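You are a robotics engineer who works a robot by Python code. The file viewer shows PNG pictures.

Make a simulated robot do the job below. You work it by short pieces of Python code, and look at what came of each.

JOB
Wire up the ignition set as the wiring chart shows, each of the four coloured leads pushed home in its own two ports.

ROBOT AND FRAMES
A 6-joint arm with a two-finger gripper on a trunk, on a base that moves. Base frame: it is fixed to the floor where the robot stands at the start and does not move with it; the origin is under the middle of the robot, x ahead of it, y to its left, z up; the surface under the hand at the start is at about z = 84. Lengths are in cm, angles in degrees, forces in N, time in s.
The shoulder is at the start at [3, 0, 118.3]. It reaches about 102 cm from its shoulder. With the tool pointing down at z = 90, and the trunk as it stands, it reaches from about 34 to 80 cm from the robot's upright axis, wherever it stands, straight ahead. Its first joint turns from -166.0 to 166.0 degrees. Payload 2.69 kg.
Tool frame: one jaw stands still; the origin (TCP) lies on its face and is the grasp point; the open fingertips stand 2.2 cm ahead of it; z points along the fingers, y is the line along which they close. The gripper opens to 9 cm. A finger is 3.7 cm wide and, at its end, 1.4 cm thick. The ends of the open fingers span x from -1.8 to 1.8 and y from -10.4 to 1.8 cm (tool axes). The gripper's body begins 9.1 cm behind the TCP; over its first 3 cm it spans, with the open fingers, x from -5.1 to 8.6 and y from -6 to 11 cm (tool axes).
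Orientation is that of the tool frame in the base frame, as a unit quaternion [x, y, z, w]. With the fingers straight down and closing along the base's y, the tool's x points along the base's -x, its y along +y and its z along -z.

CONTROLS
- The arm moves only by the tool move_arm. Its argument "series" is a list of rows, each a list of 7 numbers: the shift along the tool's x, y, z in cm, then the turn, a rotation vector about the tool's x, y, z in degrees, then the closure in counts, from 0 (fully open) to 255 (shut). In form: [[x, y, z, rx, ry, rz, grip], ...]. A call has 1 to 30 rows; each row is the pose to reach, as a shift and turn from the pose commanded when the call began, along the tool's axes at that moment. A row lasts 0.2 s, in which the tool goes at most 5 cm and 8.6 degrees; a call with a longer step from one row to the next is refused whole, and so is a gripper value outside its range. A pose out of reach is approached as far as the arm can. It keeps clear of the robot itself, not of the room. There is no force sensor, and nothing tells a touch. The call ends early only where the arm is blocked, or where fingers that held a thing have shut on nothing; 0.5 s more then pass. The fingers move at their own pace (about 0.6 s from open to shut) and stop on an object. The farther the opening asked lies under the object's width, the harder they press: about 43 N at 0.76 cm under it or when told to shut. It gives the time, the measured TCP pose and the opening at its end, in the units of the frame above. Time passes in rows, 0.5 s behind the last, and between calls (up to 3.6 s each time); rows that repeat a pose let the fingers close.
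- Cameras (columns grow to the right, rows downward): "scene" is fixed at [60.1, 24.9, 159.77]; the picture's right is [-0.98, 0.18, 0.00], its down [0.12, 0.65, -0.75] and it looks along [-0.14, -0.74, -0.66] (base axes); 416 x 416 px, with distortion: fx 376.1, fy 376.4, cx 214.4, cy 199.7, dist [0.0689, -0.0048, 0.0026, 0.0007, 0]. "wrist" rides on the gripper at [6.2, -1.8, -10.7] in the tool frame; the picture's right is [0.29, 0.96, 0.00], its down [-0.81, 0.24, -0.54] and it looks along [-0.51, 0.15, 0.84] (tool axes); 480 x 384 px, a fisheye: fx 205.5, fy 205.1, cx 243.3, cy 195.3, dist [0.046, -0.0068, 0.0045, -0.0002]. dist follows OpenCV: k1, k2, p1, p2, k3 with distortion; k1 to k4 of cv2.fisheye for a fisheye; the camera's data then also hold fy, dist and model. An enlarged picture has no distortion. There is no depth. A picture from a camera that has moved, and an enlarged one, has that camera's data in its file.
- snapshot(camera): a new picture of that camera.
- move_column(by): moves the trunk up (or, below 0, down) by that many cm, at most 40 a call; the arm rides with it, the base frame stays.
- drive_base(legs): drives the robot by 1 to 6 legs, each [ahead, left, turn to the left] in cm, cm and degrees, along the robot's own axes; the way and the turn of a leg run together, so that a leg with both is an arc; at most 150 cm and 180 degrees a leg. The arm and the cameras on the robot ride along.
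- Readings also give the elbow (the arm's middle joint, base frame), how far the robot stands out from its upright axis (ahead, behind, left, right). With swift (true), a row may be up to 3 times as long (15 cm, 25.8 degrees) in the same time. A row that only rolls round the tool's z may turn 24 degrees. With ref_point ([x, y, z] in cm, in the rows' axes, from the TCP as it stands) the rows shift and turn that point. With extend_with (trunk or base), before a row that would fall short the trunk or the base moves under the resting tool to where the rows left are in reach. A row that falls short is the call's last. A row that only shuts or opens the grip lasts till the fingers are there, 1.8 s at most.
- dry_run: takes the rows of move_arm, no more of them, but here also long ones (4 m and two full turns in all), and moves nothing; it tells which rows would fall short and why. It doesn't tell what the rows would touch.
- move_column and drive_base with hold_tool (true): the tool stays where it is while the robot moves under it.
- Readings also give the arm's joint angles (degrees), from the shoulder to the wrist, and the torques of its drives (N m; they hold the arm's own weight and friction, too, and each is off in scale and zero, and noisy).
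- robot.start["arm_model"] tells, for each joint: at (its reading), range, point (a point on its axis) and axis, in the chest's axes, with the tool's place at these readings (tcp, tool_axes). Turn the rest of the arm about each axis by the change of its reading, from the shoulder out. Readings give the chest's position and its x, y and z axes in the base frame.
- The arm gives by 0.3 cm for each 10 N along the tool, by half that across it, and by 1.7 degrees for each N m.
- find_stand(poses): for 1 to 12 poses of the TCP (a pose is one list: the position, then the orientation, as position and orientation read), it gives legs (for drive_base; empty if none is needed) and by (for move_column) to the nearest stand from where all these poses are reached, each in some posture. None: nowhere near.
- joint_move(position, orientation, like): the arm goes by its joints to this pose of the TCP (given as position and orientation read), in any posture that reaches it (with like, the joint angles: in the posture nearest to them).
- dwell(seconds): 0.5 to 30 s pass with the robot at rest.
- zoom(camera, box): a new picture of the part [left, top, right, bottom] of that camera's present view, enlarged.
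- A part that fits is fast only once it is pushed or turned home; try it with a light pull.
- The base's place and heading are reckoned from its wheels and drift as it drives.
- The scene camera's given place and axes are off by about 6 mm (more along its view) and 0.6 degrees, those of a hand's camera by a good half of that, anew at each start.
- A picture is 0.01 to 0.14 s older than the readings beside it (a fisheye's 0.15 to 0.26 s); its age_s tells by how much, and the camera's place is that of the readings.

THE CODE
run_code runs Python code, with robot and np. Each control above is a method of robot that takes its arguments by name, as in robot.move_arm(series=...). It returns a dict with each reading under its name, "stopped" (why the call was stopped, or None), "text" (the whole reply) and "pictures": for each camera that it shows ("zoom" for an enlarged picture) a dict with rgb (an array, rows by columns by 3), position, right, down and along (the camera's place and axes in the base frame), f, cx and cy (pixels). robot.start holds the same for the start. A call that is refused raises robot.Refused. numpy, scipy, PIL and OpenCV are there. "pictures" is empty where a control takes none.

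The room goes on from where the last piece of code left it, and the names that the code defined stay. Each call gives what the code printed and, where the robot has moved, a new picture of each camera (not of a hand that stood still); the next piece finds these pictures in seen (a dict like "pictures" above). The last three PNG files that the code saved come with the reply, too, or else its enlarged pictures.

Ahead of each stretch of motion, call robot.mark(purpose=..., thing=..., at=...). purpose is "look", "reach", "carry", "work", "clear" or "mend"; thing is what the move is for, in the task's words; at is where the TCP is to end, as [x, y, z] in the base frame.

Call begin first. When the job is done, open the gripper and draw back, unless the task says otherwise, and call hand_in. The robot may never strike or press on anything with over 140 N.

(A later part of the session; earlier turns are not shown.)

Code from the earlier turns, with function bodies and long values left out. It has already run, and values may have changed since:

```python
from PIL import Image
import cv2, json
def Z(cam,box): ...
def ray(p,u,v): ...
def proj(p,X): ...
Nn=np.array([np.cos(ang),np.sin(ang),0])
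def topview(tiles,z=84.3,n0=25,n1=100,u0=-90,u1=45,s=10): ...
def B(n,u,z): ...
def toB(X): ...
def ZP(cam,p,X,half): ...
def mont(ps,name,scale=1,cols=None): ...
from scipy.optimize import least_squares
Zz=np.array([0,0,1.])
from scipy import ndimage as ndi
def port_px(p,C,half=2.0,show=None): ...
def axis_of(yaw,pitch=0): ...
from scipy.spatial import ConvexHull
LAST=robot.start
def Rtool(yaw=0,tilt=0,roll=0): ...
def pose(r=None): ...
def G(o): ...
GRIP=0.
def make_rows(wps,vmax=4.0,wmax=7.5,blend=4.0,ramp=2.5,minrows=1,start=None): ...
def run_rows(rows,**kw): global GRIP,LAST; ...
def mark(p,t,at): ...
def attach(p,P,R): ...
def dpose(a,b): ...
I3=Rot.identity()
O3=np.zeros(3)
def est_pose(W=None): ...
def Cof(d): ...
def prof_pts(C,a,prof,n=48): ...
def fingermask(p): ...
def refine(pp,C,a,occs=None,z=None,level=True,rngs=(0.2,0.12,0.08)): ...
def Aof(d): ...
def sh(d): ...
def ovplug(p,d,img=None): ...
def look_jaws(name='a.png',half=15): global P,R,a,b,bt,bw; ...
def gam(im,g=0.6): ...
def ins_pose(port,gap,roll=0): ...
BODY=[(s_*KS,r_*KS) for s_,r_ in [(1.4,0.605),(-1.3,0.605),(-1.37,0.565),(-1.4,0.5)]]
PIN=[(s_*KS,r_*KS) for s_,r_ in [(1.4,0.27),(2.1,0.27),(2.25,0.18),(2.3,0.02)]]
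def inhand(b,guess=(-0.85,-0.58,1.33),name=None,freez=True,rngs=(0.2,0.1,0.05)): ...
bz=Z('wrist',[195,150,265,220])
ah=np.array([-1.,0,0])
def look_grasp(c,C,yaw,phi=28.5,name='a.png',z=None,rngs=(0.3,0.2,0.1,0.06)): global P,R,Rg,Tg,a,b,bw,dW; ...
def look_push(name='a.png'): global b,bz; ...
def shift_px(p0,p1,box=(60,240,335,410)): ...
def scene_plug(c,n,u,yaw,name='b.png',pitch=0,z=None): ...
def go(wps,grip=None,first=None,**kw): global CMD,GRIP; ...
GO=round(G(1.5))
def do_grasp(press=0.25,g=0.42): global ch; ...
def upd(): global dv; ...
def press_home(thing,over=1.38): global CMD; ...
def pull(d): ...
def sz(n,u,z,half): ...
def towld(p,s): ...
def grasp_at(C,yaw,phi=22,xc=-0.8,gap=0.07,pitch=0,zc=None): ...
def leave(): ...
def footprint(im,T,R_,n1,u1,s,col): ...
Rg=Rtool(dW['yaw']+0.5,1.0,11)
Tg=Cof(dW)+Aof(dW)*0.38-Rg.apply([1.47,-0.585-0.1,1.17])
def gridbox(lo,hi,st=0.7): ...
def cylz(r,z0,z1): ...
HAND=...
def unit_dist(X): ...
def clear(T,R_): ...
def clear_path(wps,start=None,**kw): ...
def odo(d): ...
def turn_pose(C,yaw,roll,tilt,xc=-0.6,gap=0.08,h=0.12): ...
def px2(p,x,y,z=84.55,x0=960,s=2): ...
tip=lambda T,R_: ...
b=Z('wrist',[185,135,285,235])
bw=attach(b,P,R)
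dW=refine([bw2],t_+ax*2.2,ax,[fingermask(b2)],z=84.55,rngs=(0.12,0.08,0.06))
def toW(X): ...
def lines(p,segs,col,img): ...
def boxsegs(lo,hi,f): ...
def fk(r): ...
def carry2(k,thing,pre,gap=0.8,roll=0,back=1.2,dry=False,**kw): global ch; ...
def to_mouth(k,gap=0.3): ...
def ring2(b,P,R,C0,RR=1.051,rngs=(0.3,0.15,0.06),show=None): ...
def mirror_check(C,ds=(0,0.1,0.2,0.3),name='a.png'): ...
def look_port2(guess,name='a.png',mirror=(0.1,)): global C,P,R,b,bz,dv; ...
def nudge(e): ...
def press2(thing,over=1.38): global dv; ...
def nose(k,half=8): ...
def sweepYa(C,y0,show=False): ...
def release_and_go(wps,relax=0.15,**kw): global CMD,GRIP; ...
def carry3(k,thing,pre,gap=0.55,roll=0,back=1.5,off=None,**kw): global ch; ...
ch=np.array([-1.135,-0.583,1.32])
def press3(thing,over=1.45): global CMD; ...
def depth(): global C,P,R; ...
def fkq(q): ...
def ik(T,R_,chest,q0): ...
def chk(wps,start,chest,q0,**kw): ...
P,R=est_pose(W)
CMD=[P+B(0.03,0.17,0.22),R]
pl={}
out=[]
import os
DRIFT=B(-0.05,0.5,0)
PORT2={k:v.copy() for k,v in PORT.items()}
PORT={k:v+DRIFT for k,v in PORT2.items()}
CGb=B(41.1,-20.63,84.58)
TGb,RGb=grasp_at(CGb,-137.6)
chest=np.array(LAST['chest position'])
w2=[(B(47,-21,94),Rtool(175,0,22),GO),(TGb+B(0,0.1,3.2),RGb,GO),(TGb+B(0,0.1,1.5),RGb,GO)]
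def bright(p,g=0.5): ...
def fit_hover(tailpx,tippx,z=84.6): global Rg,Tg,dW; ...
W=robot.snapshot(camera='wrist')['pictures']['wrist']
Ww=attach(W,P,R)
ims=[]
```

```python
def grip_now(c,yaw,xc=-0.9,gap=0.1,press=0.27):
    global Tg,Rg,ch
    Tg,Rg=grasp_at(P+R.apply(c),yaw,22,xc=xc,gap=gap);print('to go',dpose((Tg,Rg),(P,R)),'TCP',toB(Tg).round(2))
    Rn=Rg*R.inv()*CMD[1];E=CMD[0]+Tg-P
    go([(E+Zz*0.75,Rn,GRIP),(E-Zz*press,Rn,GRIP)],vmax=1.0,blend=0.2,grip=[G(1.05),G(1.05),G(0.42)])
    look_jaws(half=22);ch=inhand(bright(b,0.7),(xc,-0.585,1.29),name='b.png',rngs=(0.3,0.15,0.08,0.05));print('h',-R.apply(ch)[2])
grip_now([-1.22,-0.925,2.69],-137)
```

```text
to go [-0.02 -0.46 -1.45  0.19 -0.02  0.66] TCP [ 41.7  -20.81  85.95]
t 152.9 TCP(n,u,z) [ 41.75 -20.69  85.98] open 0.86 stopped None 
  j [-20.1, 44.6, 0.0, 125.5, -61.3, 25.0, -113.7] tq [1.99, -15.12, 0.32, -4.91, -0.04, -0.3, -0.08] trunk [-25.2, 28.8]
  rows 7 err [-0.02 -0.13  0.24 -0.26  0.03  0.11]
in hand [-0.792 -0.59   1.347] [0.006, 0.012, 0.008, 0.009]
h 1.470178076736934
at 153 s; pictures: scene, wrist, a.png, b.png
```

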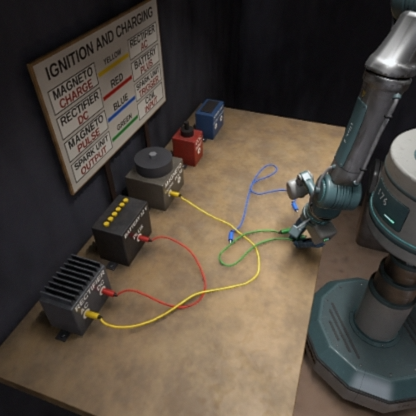

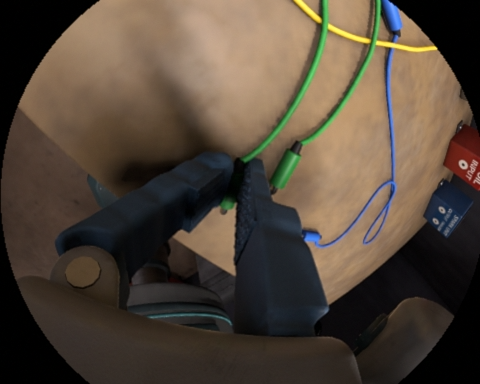

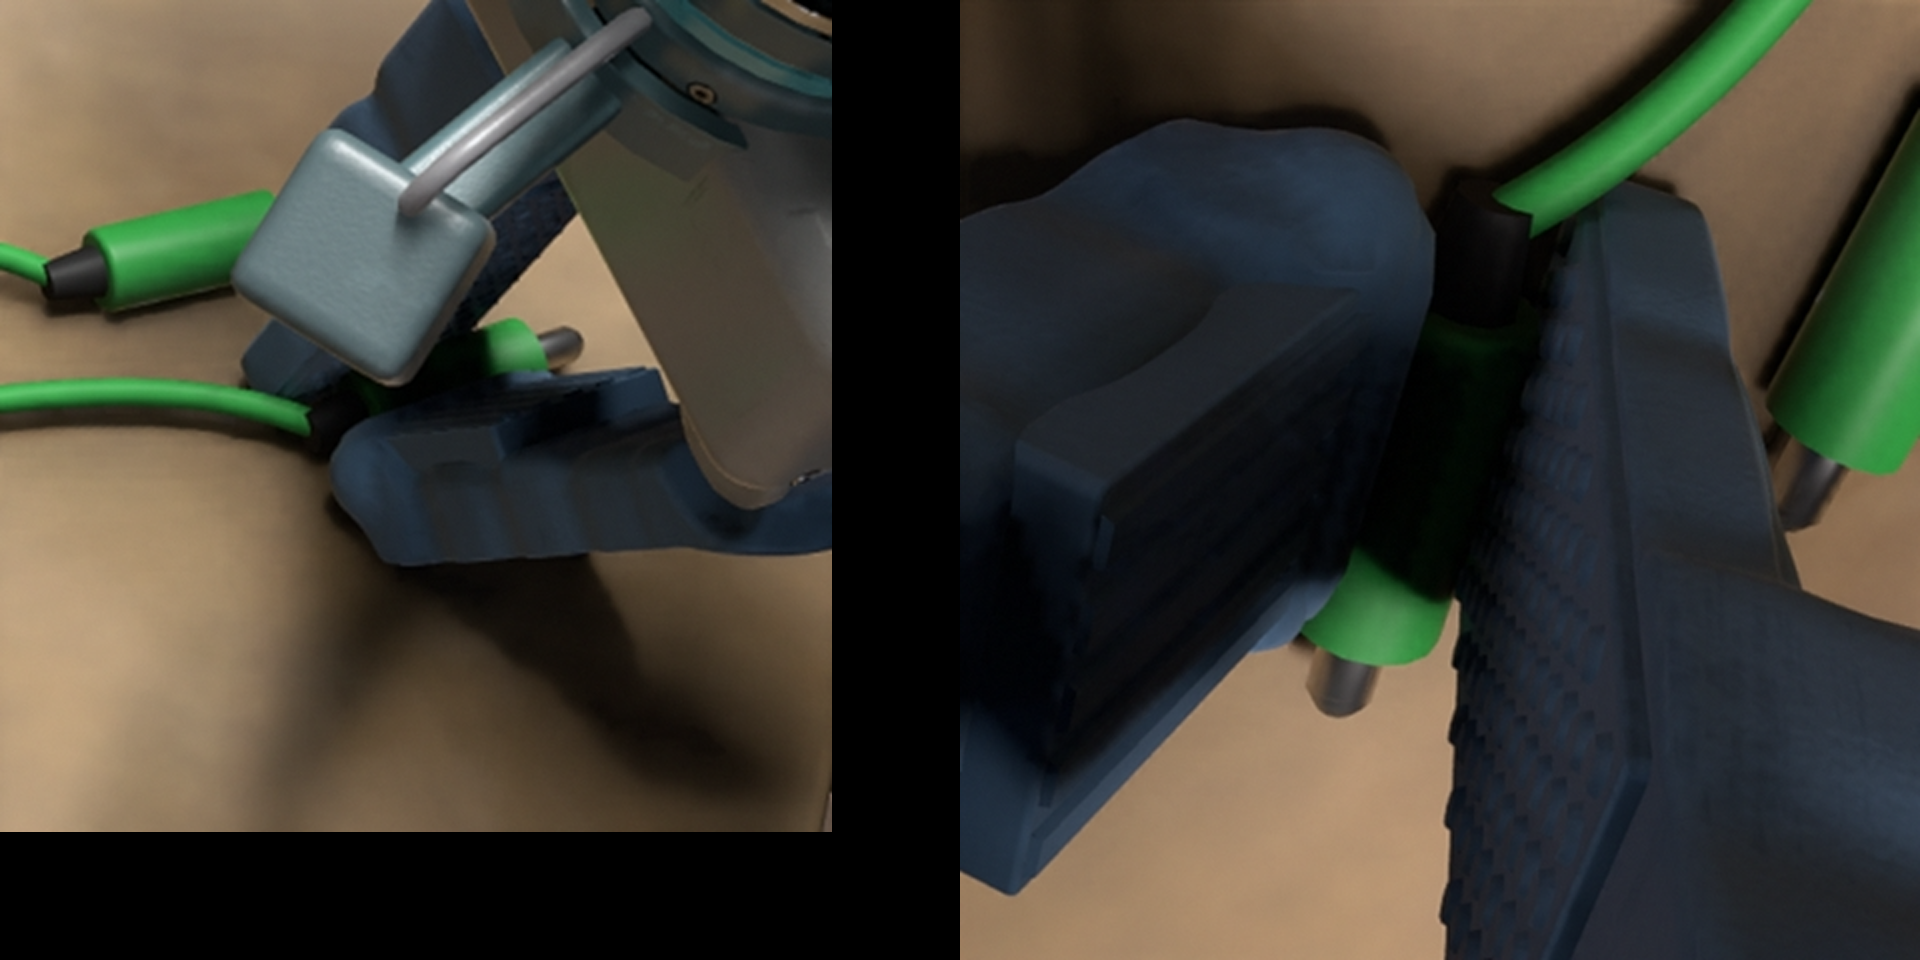

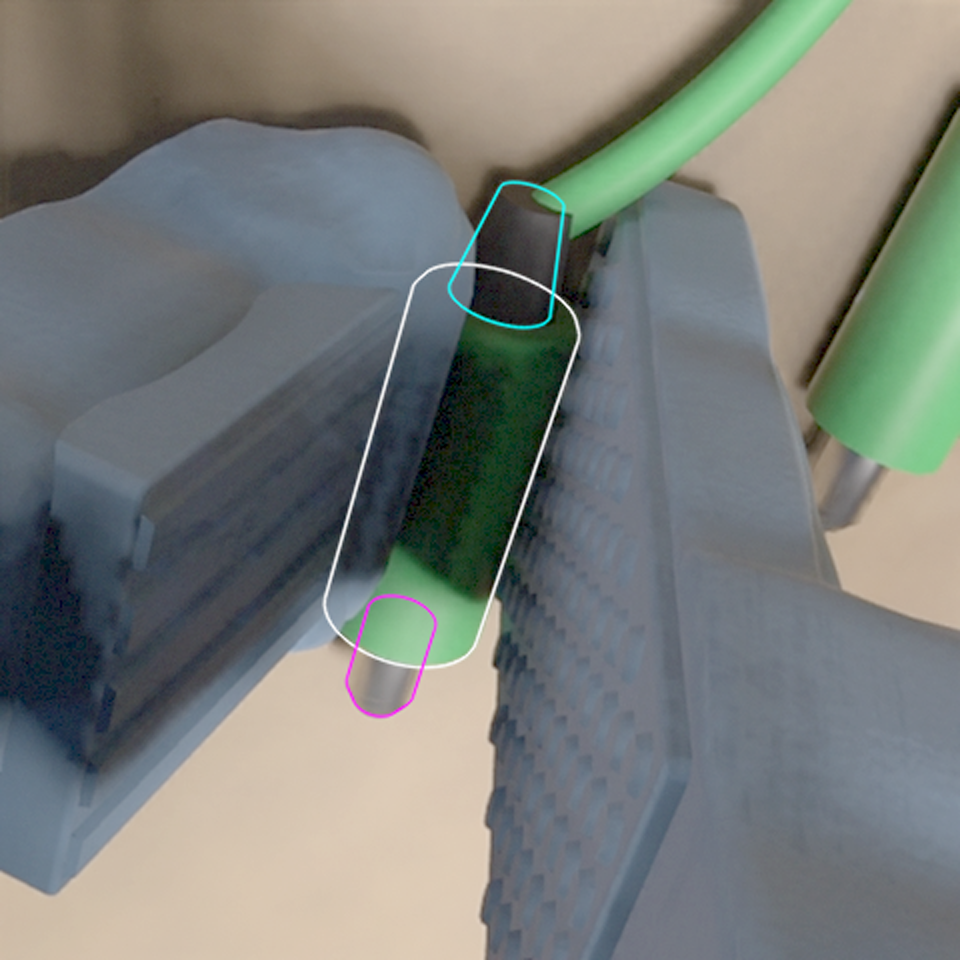

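```python
PORT={k:v+B(-0.15,-0.25,0) for k,v in PORT2.items()}
ch=np.array([-0.78,-0.585,1.32])
mark('carry','first plug of the green lead to Spark unit OUTPUT',ins_pose('OUTPUT',-0.9)[0])
w3=[(CMD[0]+Zz*4,CMD[1],GRIP),(B(46,-20,98),Rtool(170,0,22),GRIP),(B(51,-21,103),Rtool(110,0,14),GRIP),(B(56,-28,104),Rtool(40,0,5),GRIP)]
q=chk(w3,CMD,chest,LAST['joint angles'],vmax=2.6,wmax=8,blend=3,ramp=3)
go(w3,vmax=2.6,wmax=8,blend=3,ramp=3)
mont([gam(sz(53,-22,92,60)['rgb'],0.8)],'a.png',2)
```

```text
rows 28 
 min [ -19.6   28.3    0.   102.   -60.3   25.1 -125.7    0. ] 
 max [ 11.5  44.3   0.  125.9   6.9  58.9 -25.9   0. ] 
 step [1.7 2.7 0.  2.7 8.9 4.  6.4 0. ] 
 end [ 11.5  28.3   0.  108.2   6.6  45.6 -25.9   0. ]
t 159.6 TCP(n,u,z) [ 55.84 -28.27 103.81] open 0.86 stopped None 
  j [11.1, 27.7, 0.0, 109.2, 6.7, 44.9, -26.0] tq [0.78, -19.59, -0.05, -9.62, 0.12, -0.02, 0.0] trunk [-25.2, 28.8]
  rows 28 err [-0.16 -0.27 -0.19  0.02  0.07 -0.17]
at 160 s; pictures: scene, wrist, a.png
```

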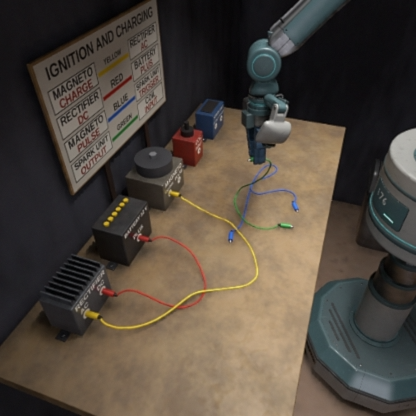

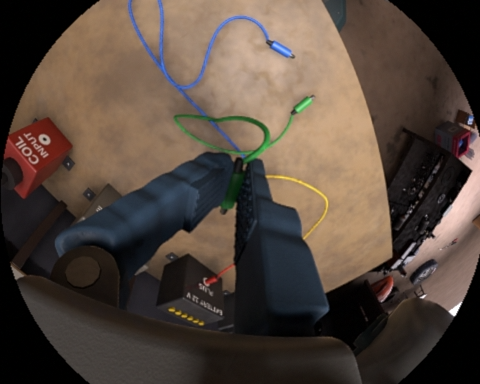

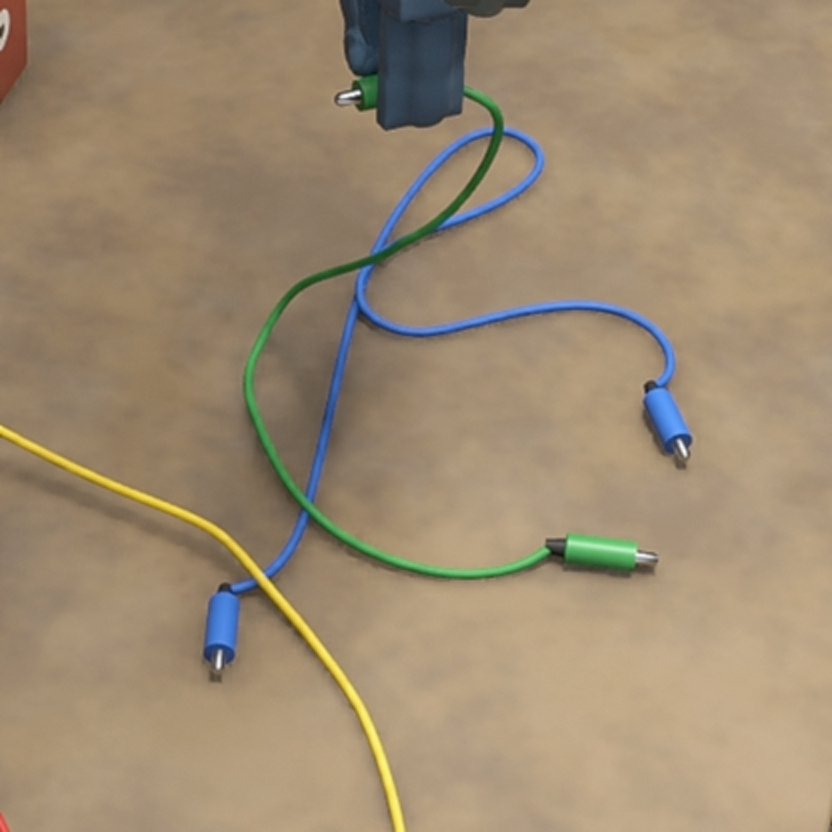

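```python
def sight(k,half=14):
    W=robot.snapshot(camera='wrist')['pictures']['wrist'];P_,R_=est_pose(W);Ww=attach(W,P_,R_)
    z0=ZP('wrist',Ww,PORT[k],half);zc=attach(z0,P_,R_);q,Pp,dia=port_px(zc,PORT[k],2.5);print(k,'on plane',toB(Pp).round(2),'was',toB(PORT[k]).round(2),round(dia,2))
    return ring2(z0,P_,R_,Pp,RR=1.057,rngs=(0.25,0.12,0.06)),Pp,zc
Ci,Pp,zc=sight('INPUT');b=Z('wrist',[190,150,275,235]);inhand(bright(b,0.7),ch);mont([gam(zc['rgb']),gam(b['rgb'])],'a.png',1.5)
```

```text
INPUT on plane [ 79.7  -45.89  88.57] was [ 79.7  -46.37  88.38] 0.68
ring2 [ 79.79 -45.91  88.53] res 0.0022 N 120
in hand [-0.807 -0.585  1.4  ] [0.008, 0.013, 0.007, 0.008]
at 160 s; pictures: a.png
```

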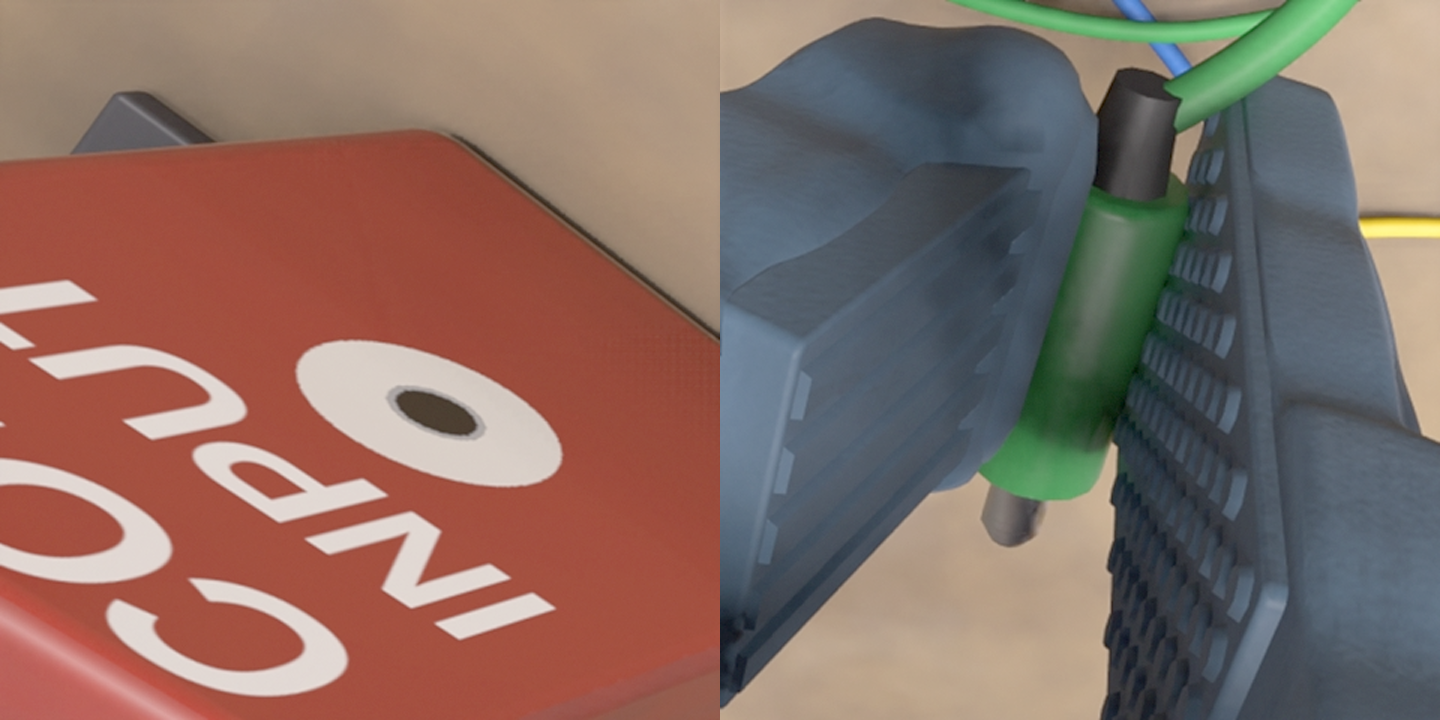

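```python
PORT={k:v+B(-0.05,0.1,0) for k,v in PORT2.items()};ch=np.array([-0.78,-0.585,1.34])
def first_look(k):
    b_=Z('wrist',[190,160,275,245]);P_,R_=est_pose(b_);q,Pp,dia=port_px(attach(b_,P_,R_),PORT[k],1.8);print('hole',toB(Pp).round(2),round(dia,2))
    look_port2((Pp if 0.6<dia<0.8 else PORT[k])-P_-R_.apply(ch+2.32*ah))
def carry4(k,thing,pre,gap=0.8,roll=0,back=1.5,off=B(-0.02,-0.2,-0.22),**kw):
    Ti,Ri=ins_pose(k,gap,roll)
    wps=[(p,q or Ri,GRIP) for p,q in pre]+[(Ti-off-Nn*back+Zz*0.1,Ri,GRIP),(Ti-off,Ri,GRIP)]
    kw.setdefault('vmax',2.6);kw.setdefault('blend',2);kw.setdefault('ramp',3)
    c=clear_path(wps,blend=kw['blend']);print('clear',c,'home',sorted((round(float(v),2),h,u) for h,pts in HAND.items() for u,v in unit_dist(ins_pose(k,-0.9,roll)[0]+Ri.apply(pts)).items())[:4])
    assert c[0]>0.4
    chk(wps,CMD,chest,LAST['joint angles'],**kw)
    mark('carry',thing,ins_pose(k,-0.9,roll)[0])
    go(wps,grip=GRIP,**kw);first_look(k)
carry4('OUTPUT','first plug of the green lead to Spark unit OUTPUT',[(B(64,-48,101),Rtool(5,0,0)),(B(71,-62,93),None)],gap=0.9,vmax=3.2,blend=4,ramp=4)
```

```text
clear (2.11, 'fix', 'spark') home [(0.33, 'fix', 'spark'), (0.33, 'mov', 'spark'), (2.44, 'cheek', 'spark'), (3.94, 'body', 'spark')]
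rows 18 
 min [ 12.1  28.4   0.   68.   -0.   43.4 -25.5   0. ] 
 max [ 44.4  61.3   0.  108.3   6.5  50.8  -7.3   0. ] 
 step [3.1 3.9 0.  5.2 1.  1.6 3.  0. ] 
 end [ 43.8  61.3   0.   68.   -0.   50.8 -13.3   0. ]
t 163.6 TCP(n,u,z) [ 75.82 -62.47  89.91] open 0.8 stopped None 
  j [43.4, 60.5, 0.0, 69.2, 0.0, 50.2, -13.4] tq [0.82, -29.29, -0.13, -10.5, 0.03, -0.2, 0.01] trunk [-25.2, 28.8]
  rows 19 err [ 0.03 -0.25 -0.03 -0.03  0.11  0.2 ]
hole [ 79.75 -62.95  88.51] 0.66
in hand [-0.781 -0.589  1.357] [0.007, 0.025, 0.005, 0.016]
ring2 [ 79.9  -62.98  88.42] res 0.0021 N 79
port - pin tip [ 0.98  0.02 -0.1 ]
at 164 s; pictures: scene, wrist, a.png
```

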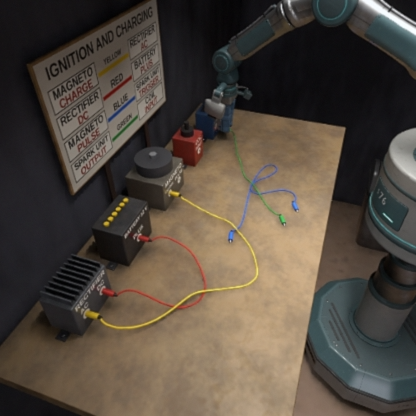

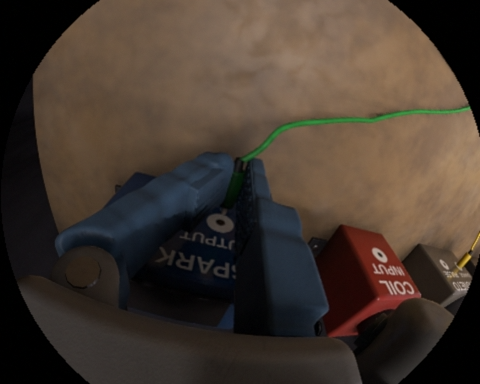

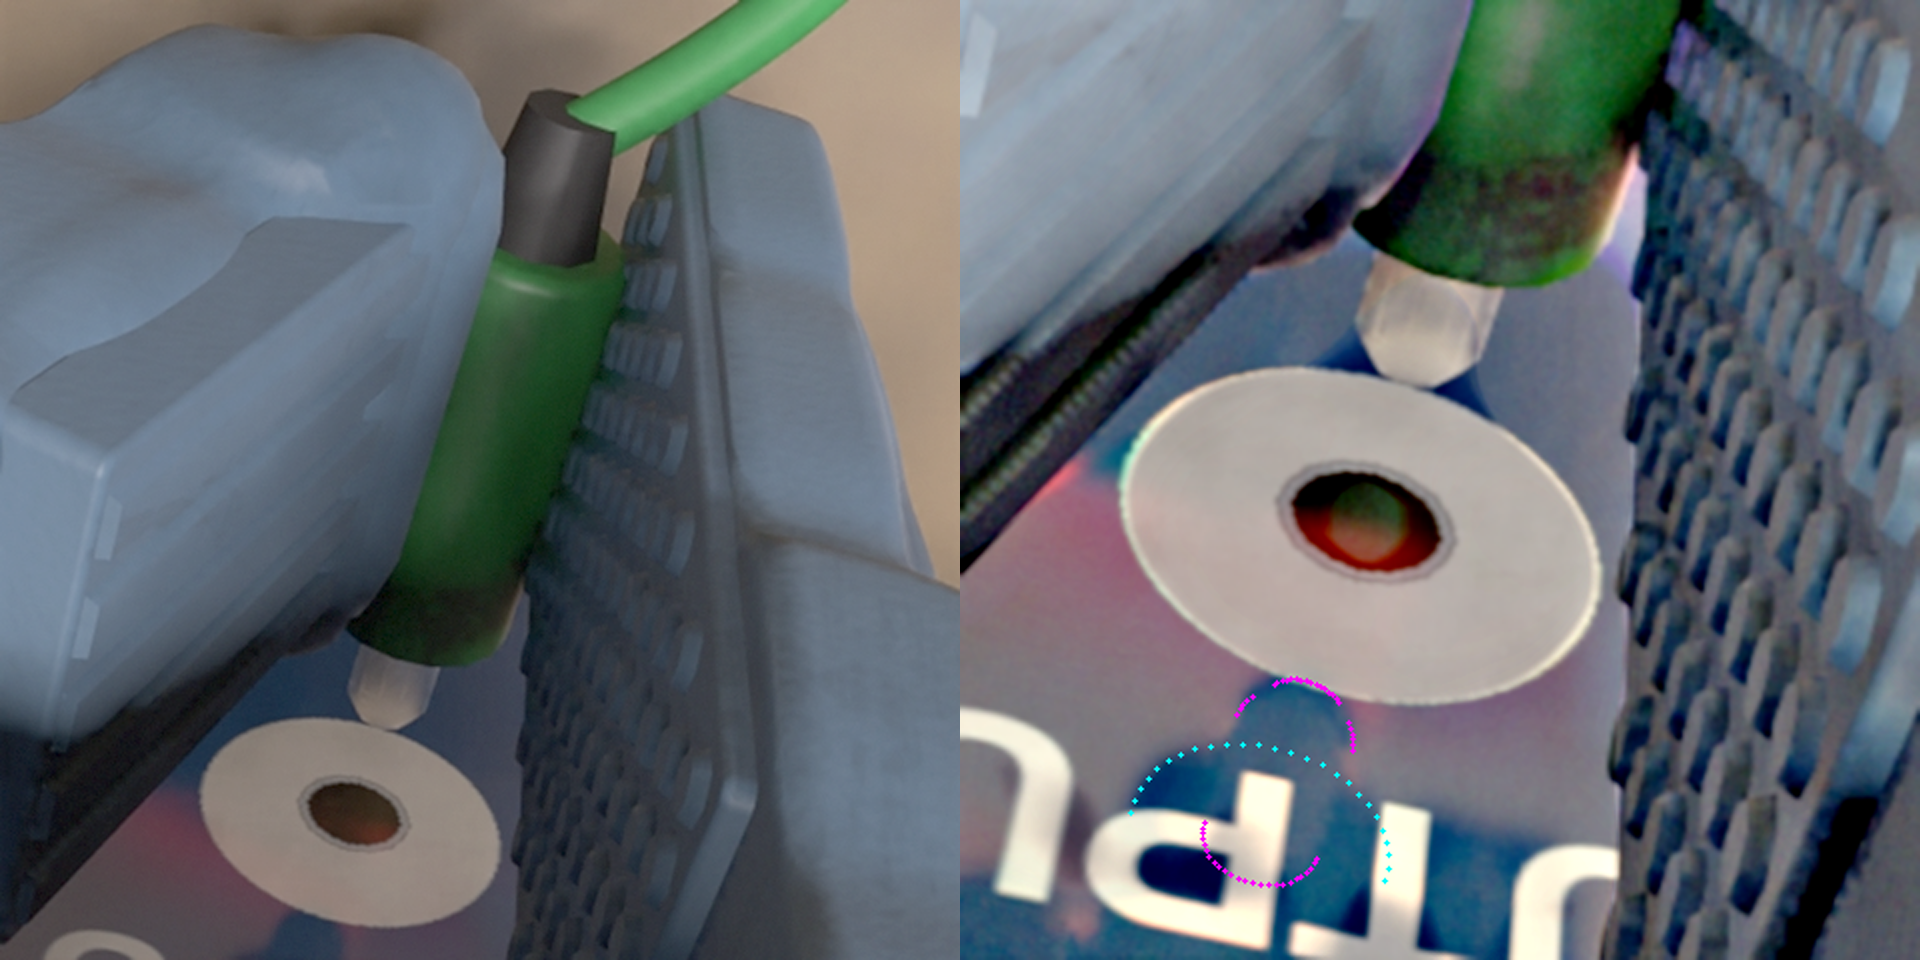

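```python
ch=np.array([-0.78,-0.587,1.355]);FY=0.1;nudge(B(0.75,0.02,-0.07))
```

```text
t 164.8 TCP(n,u,z) [ 76.59 -62.49  89.86] open 0.8 stopped None 
  j [43.2, 61.6, 0.0, 67.1, 0.0, 51.2, -13.3] tq [1.42, -29.55, 0.51, -10.42, 0.11, -0.11, -0.11] trunk [-25.2, 28.8]
  rows 4 err [ 0.04 -0.29 -0.01  0.    0.    0.2 ]
in hand [-0.784 -0.584  1.363] [0.006, 0.026, 0.005, 0.017]
ring2 [ 80.07 -63.04  88.29] res 0.0144 N 85
port - pin tip [ 0.43  0.07 -0.16]
at 165 s; pictures: scene, wrist, a.png
```

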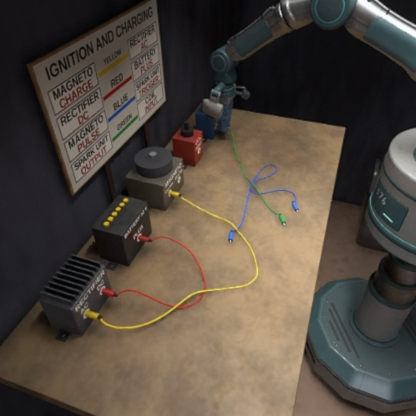

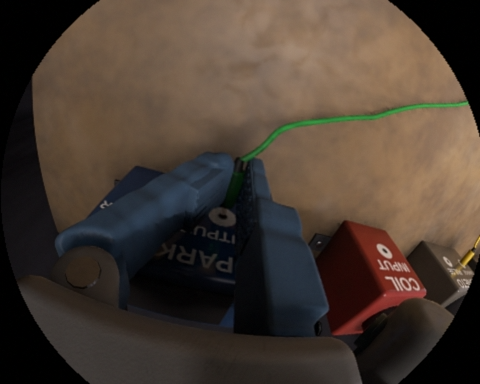

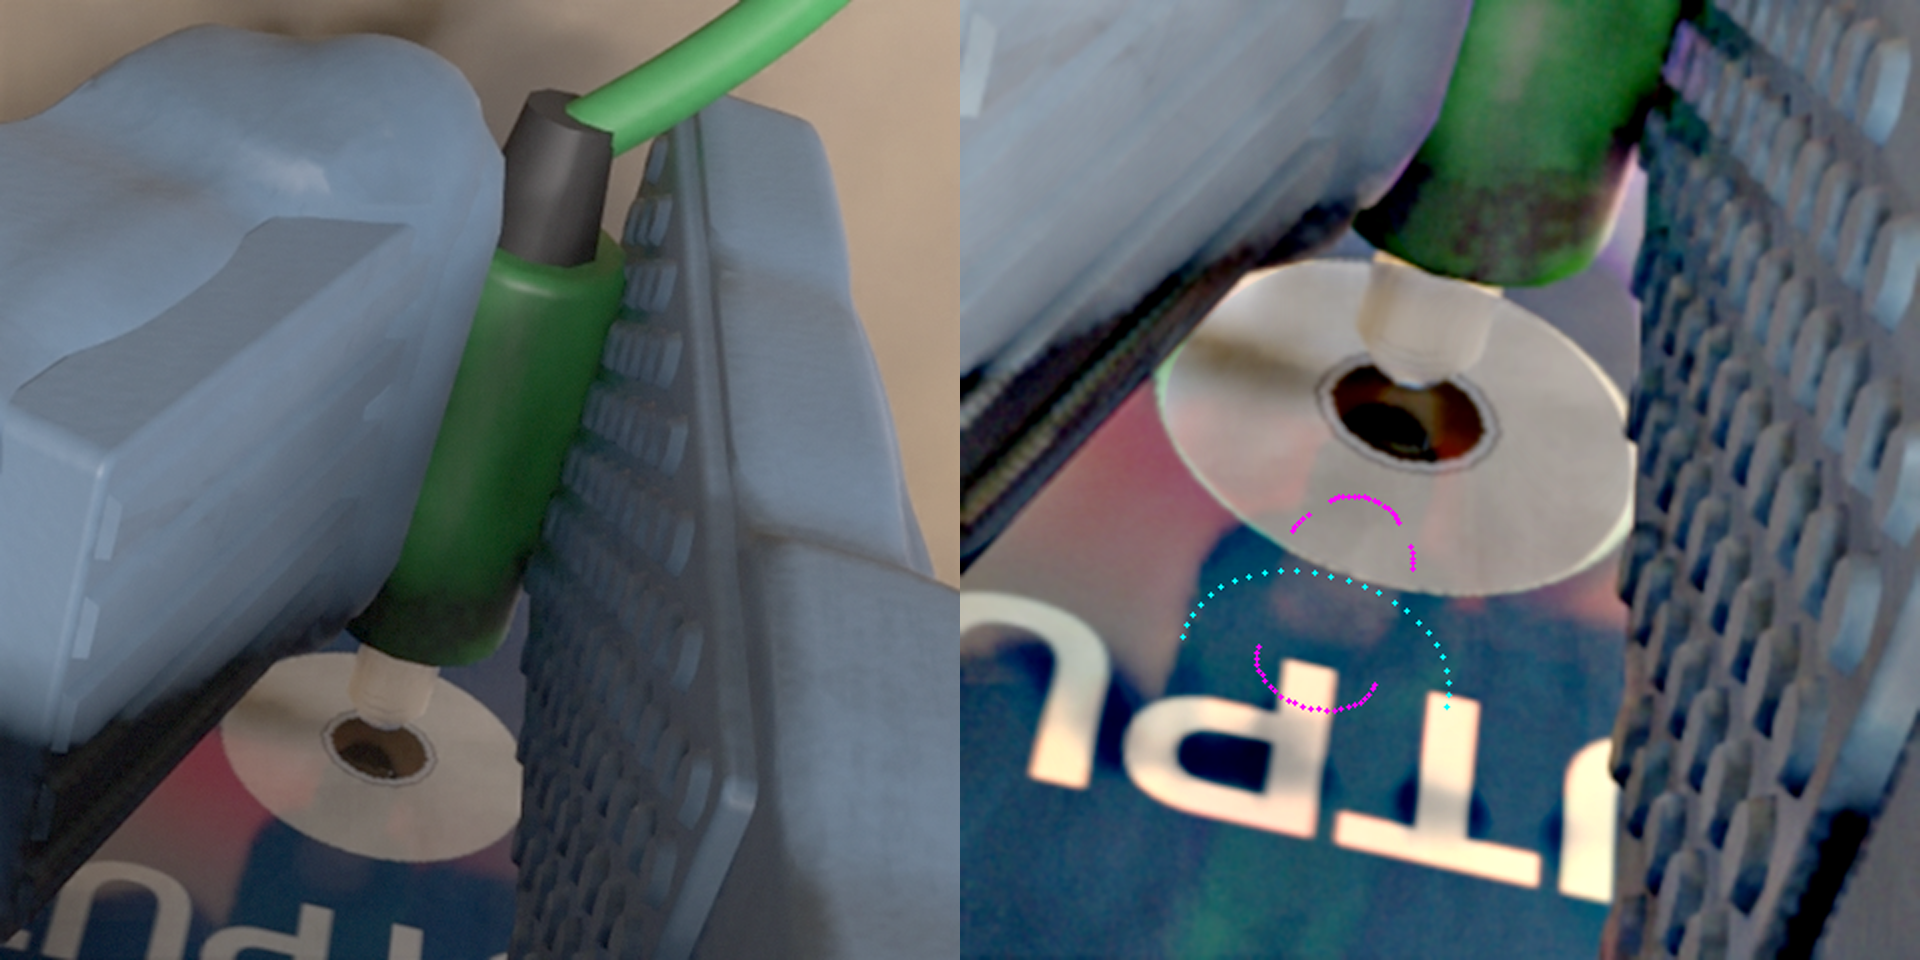

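```python
def ring2(b,P,R,C0,RR=1.057,rngs=(0.3,0.15,0.06),show=None):
    bw=attach(b,P,R);e1=np.cross(Zz,axis_of(FY));t=np.linspace(0,2*np.pi,120,endpoint=False)
    M=RR*(np.cos(t)[:,None]*e1+np.sin(t)[:,None]*Zz);C=C0.copy()
    im=cv2.GaussianBlur(np.asarray(b['rgb']).astype(np.float32)[...,1],(0,0),0.8);H,W=im.shape
    occ=np.zeros((H,W),np.uint8)
    for pr in (BODY,PIN):
        q=proj(bw,prof_pts(P+R.apply(ch),R.apply([-1,0,0]),pr));cv2.fillConvexPoly(occ,q[ConvexHull(q).vertices].round().astype(np.int32),1)
    for poly in JAWPOLY:
        q=proj(bw,P+R.apply(poly));cv2.fillPoly(occ,[q.round().astype(np.int32)],1)
    occ=cv2.dilate(occ,np.ones((9,9),np.uint8));sc=bw['f']/np.linalg.norm(C0-bw['position'])
    for rng in rngs:
        q=proj(bw,C+M);tg=np.roll(q,-1,0)-np.roll(q,1,0);tg/=np.linalg.norm(tg,axis=1)[:,None];ns=np.stack([tg[:,1],-tg[:,0]],1)
        ns*=np.sign(((q-q.mean(0))*ns).sum(1))[:,None]
        tt=np.arange(-rng*sc,rng*sc,0.1);X=q[:,None]+ns[:,None]*tt[None,:,None]
        v=ndi.map_coordinates(im,[X[...,1],X[...,0]],order=3,mode='nearest');g=-np.gradient(v,axis=1);j=g.argmax(1);E=q+ns*tt[j][:,None]
        Ei=np.clip(E.round().astype(int),0,[W-1,H-1]);Qi=np.clip(q.round().astype(int),0,[W-1,H-1])
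        ok=(occ[Ei[:,1],Ei[:,0]]==0)&(occ[Qi[:,1],Qi[:,0]]==0)&(E[:,1]<H-3)&(E[:,0]>2)&(E[:,0]<W-3)&(j>0)&(j<len(tt)-1)
        ok&=g.max(1)>0.25*np.median(g.max(1)[ok])
        s=least_squares(lambda x:(((proj(bw,x+M)-E)*ns).sum(1)/sc)[ok],C,loss='soft_l1',f_scale=0.005);C=s.x
    print('ring2',toB(C).round(2),'res',round(float(np.median(abs(s.fun))),4),'N',ok.sum());return C
bm=attach(Z('wrist',[208,203,242,237]),O3,I3)
def bp(x,y):
    o,d=ray(bm,(x-960)/2,y/2);return o+12*d/np.linalg.norm(d)
JAWPOLY=[np.array([bp(*v) for v in ((1480,-200),(1440,120),(1360,215),(1255,275),(960,580),(700,850),(600,-200))]),np.array([bp(*v) for v in ((1740,-200),(1640,140),(1622,420),(1598,960),(1590,1400),(2300,1400),(2300,-200))])]
look_port2(B(0.23,0.03,0.05))
```

```text
in hand [-0.788 -0.586  1.369] [0.007, 0.025, 0.005, 0.012]
ring2 [ 79.91 -63.06  88.47] res 0.0033 N 63
port - pin tip [0.26 0.05 0.02]
at 165 s; pictures: a.png
```

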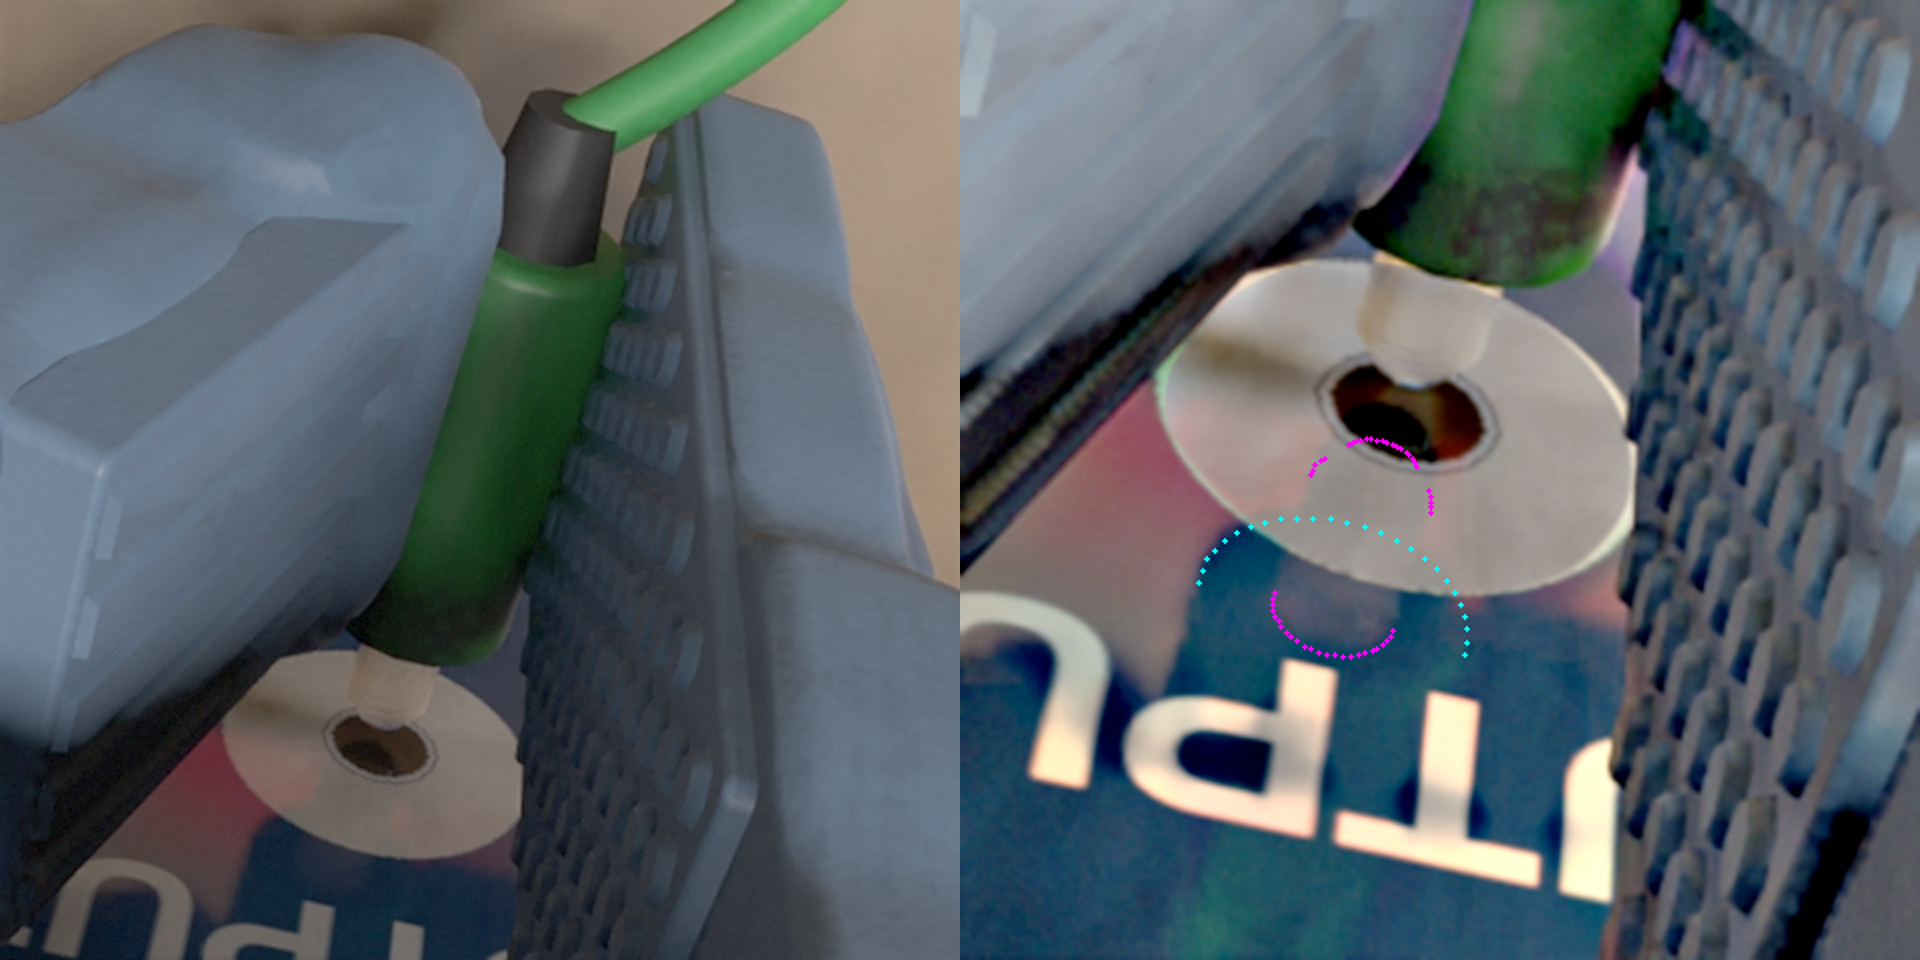

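```python
dv=B(0.25,0.05,0.03);press3('press the green plug home in Spark unit OUTPUT')
```

```text
t 167.1 TCP(n,u,z) [ 77.84 -62.45  89.78] open 0.8 stopped None 
  j [42.9, 63.9, 0.0, 62.1, -0.1, 54.3, -12.8] tq [-1.36, -30.99, 0.31, -15.08, 0.5, -2.86, -0.04] trunk [-25.2, 28.8]
in hand [-1.453 -0.39   2.432] [0.004, 0.043, 0.022, 0.011]
ring2 [ 79.79 -63.    88.67] res 0.0014 N 16
port - pin tip [-1.12  0.01  0.29]
at 167 s; pictures: scene, wrist, a.png
```

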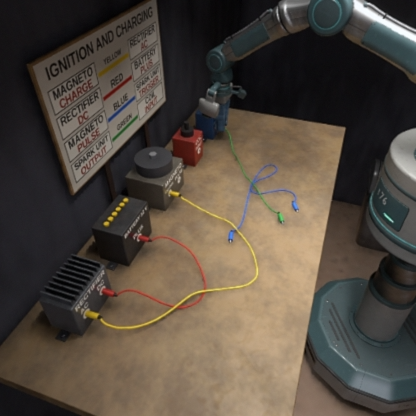

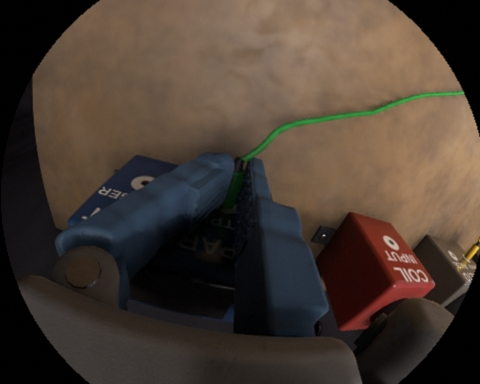

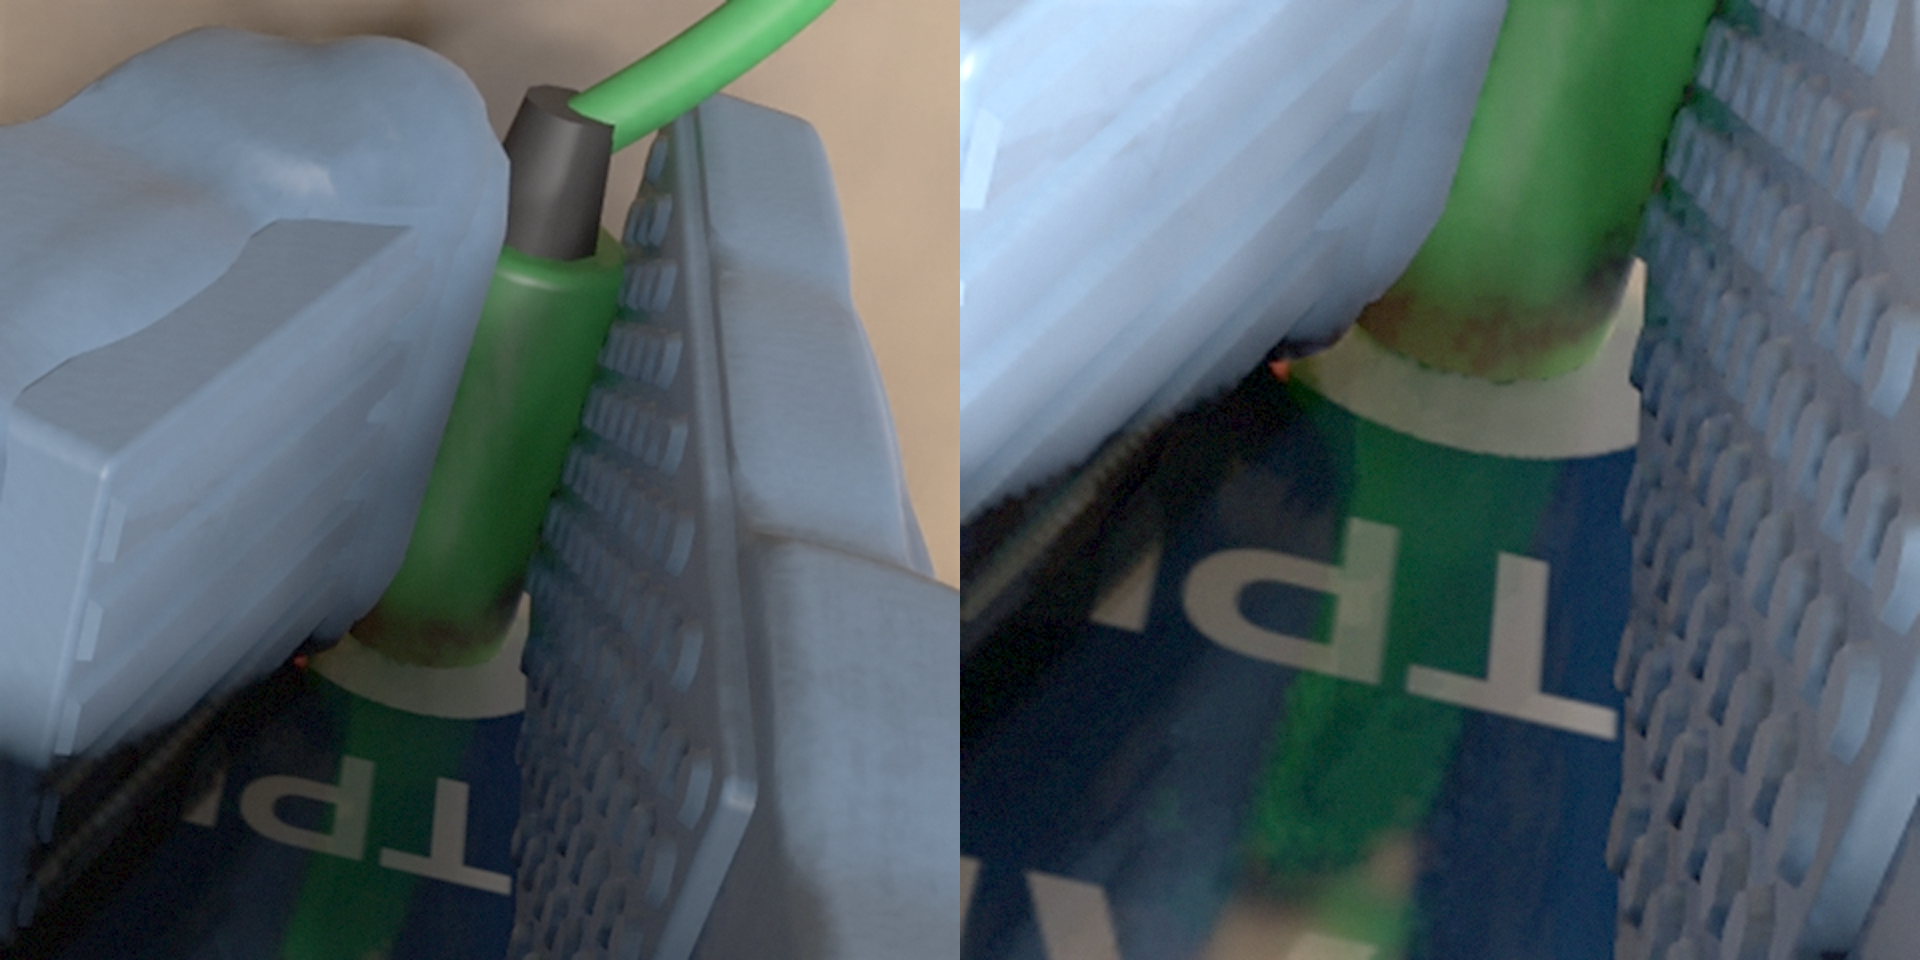

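```python
def firm_pull(thing,extra=0.1,d=0.76):
    global CMD
    ax=axis_of(FY);bz0=bz;mark('work',thing,CMD[0]-ax*d)
    ss=([extra,extra] if extra else [])+list(-d*np.array([0.33,0.67,1,1]))
    r=run_rows([[*map(float,CMD[1].inv().apply(ax*s_)),0,0,0,GRIP] for s_ in ss]);CMD=[CMD[0]-ax*d,CMD[1]]
    if r['stopped']: CMD=list(pose(r))
    look_push();print(shift_px(bz0,bz,(90,240,335,400)))
firm_pull('light pull on the green plug in Spark unit OUTPUT')
tiles=[sz(n_,u_,84.3,30) for n_ in (46,60,72) for u_ in (-14,-32,-52,-70)]
Image.fromarray(np.asarray(gam(topview(tiles,84.4,37,82,-75,-5,20),0.8)).astype(np.uint8)).save('c.png')
```

```text
t 168.5 TCP(n,u,z) [ 77.82 -62.45  89.76] open 0.8 stopped None 
  j [43.0, 63.0, 0.0, 63.7, 0.0, 53.0, -13.0] tq [2.01, -29.16, -0.18, -9.22, 0.08, 0.64, -0.06] trunk [-25.2, 28.8]
in hand [-1.474 -0.385  2.466] [0.006, 0.042, 0.018, 0.014]
(np.int64(-1), np.int64(1), 0.99, 'cm in', np.float64(-0.01))
at 169 s; pictures: scene, wrist, a.png, c.png
```

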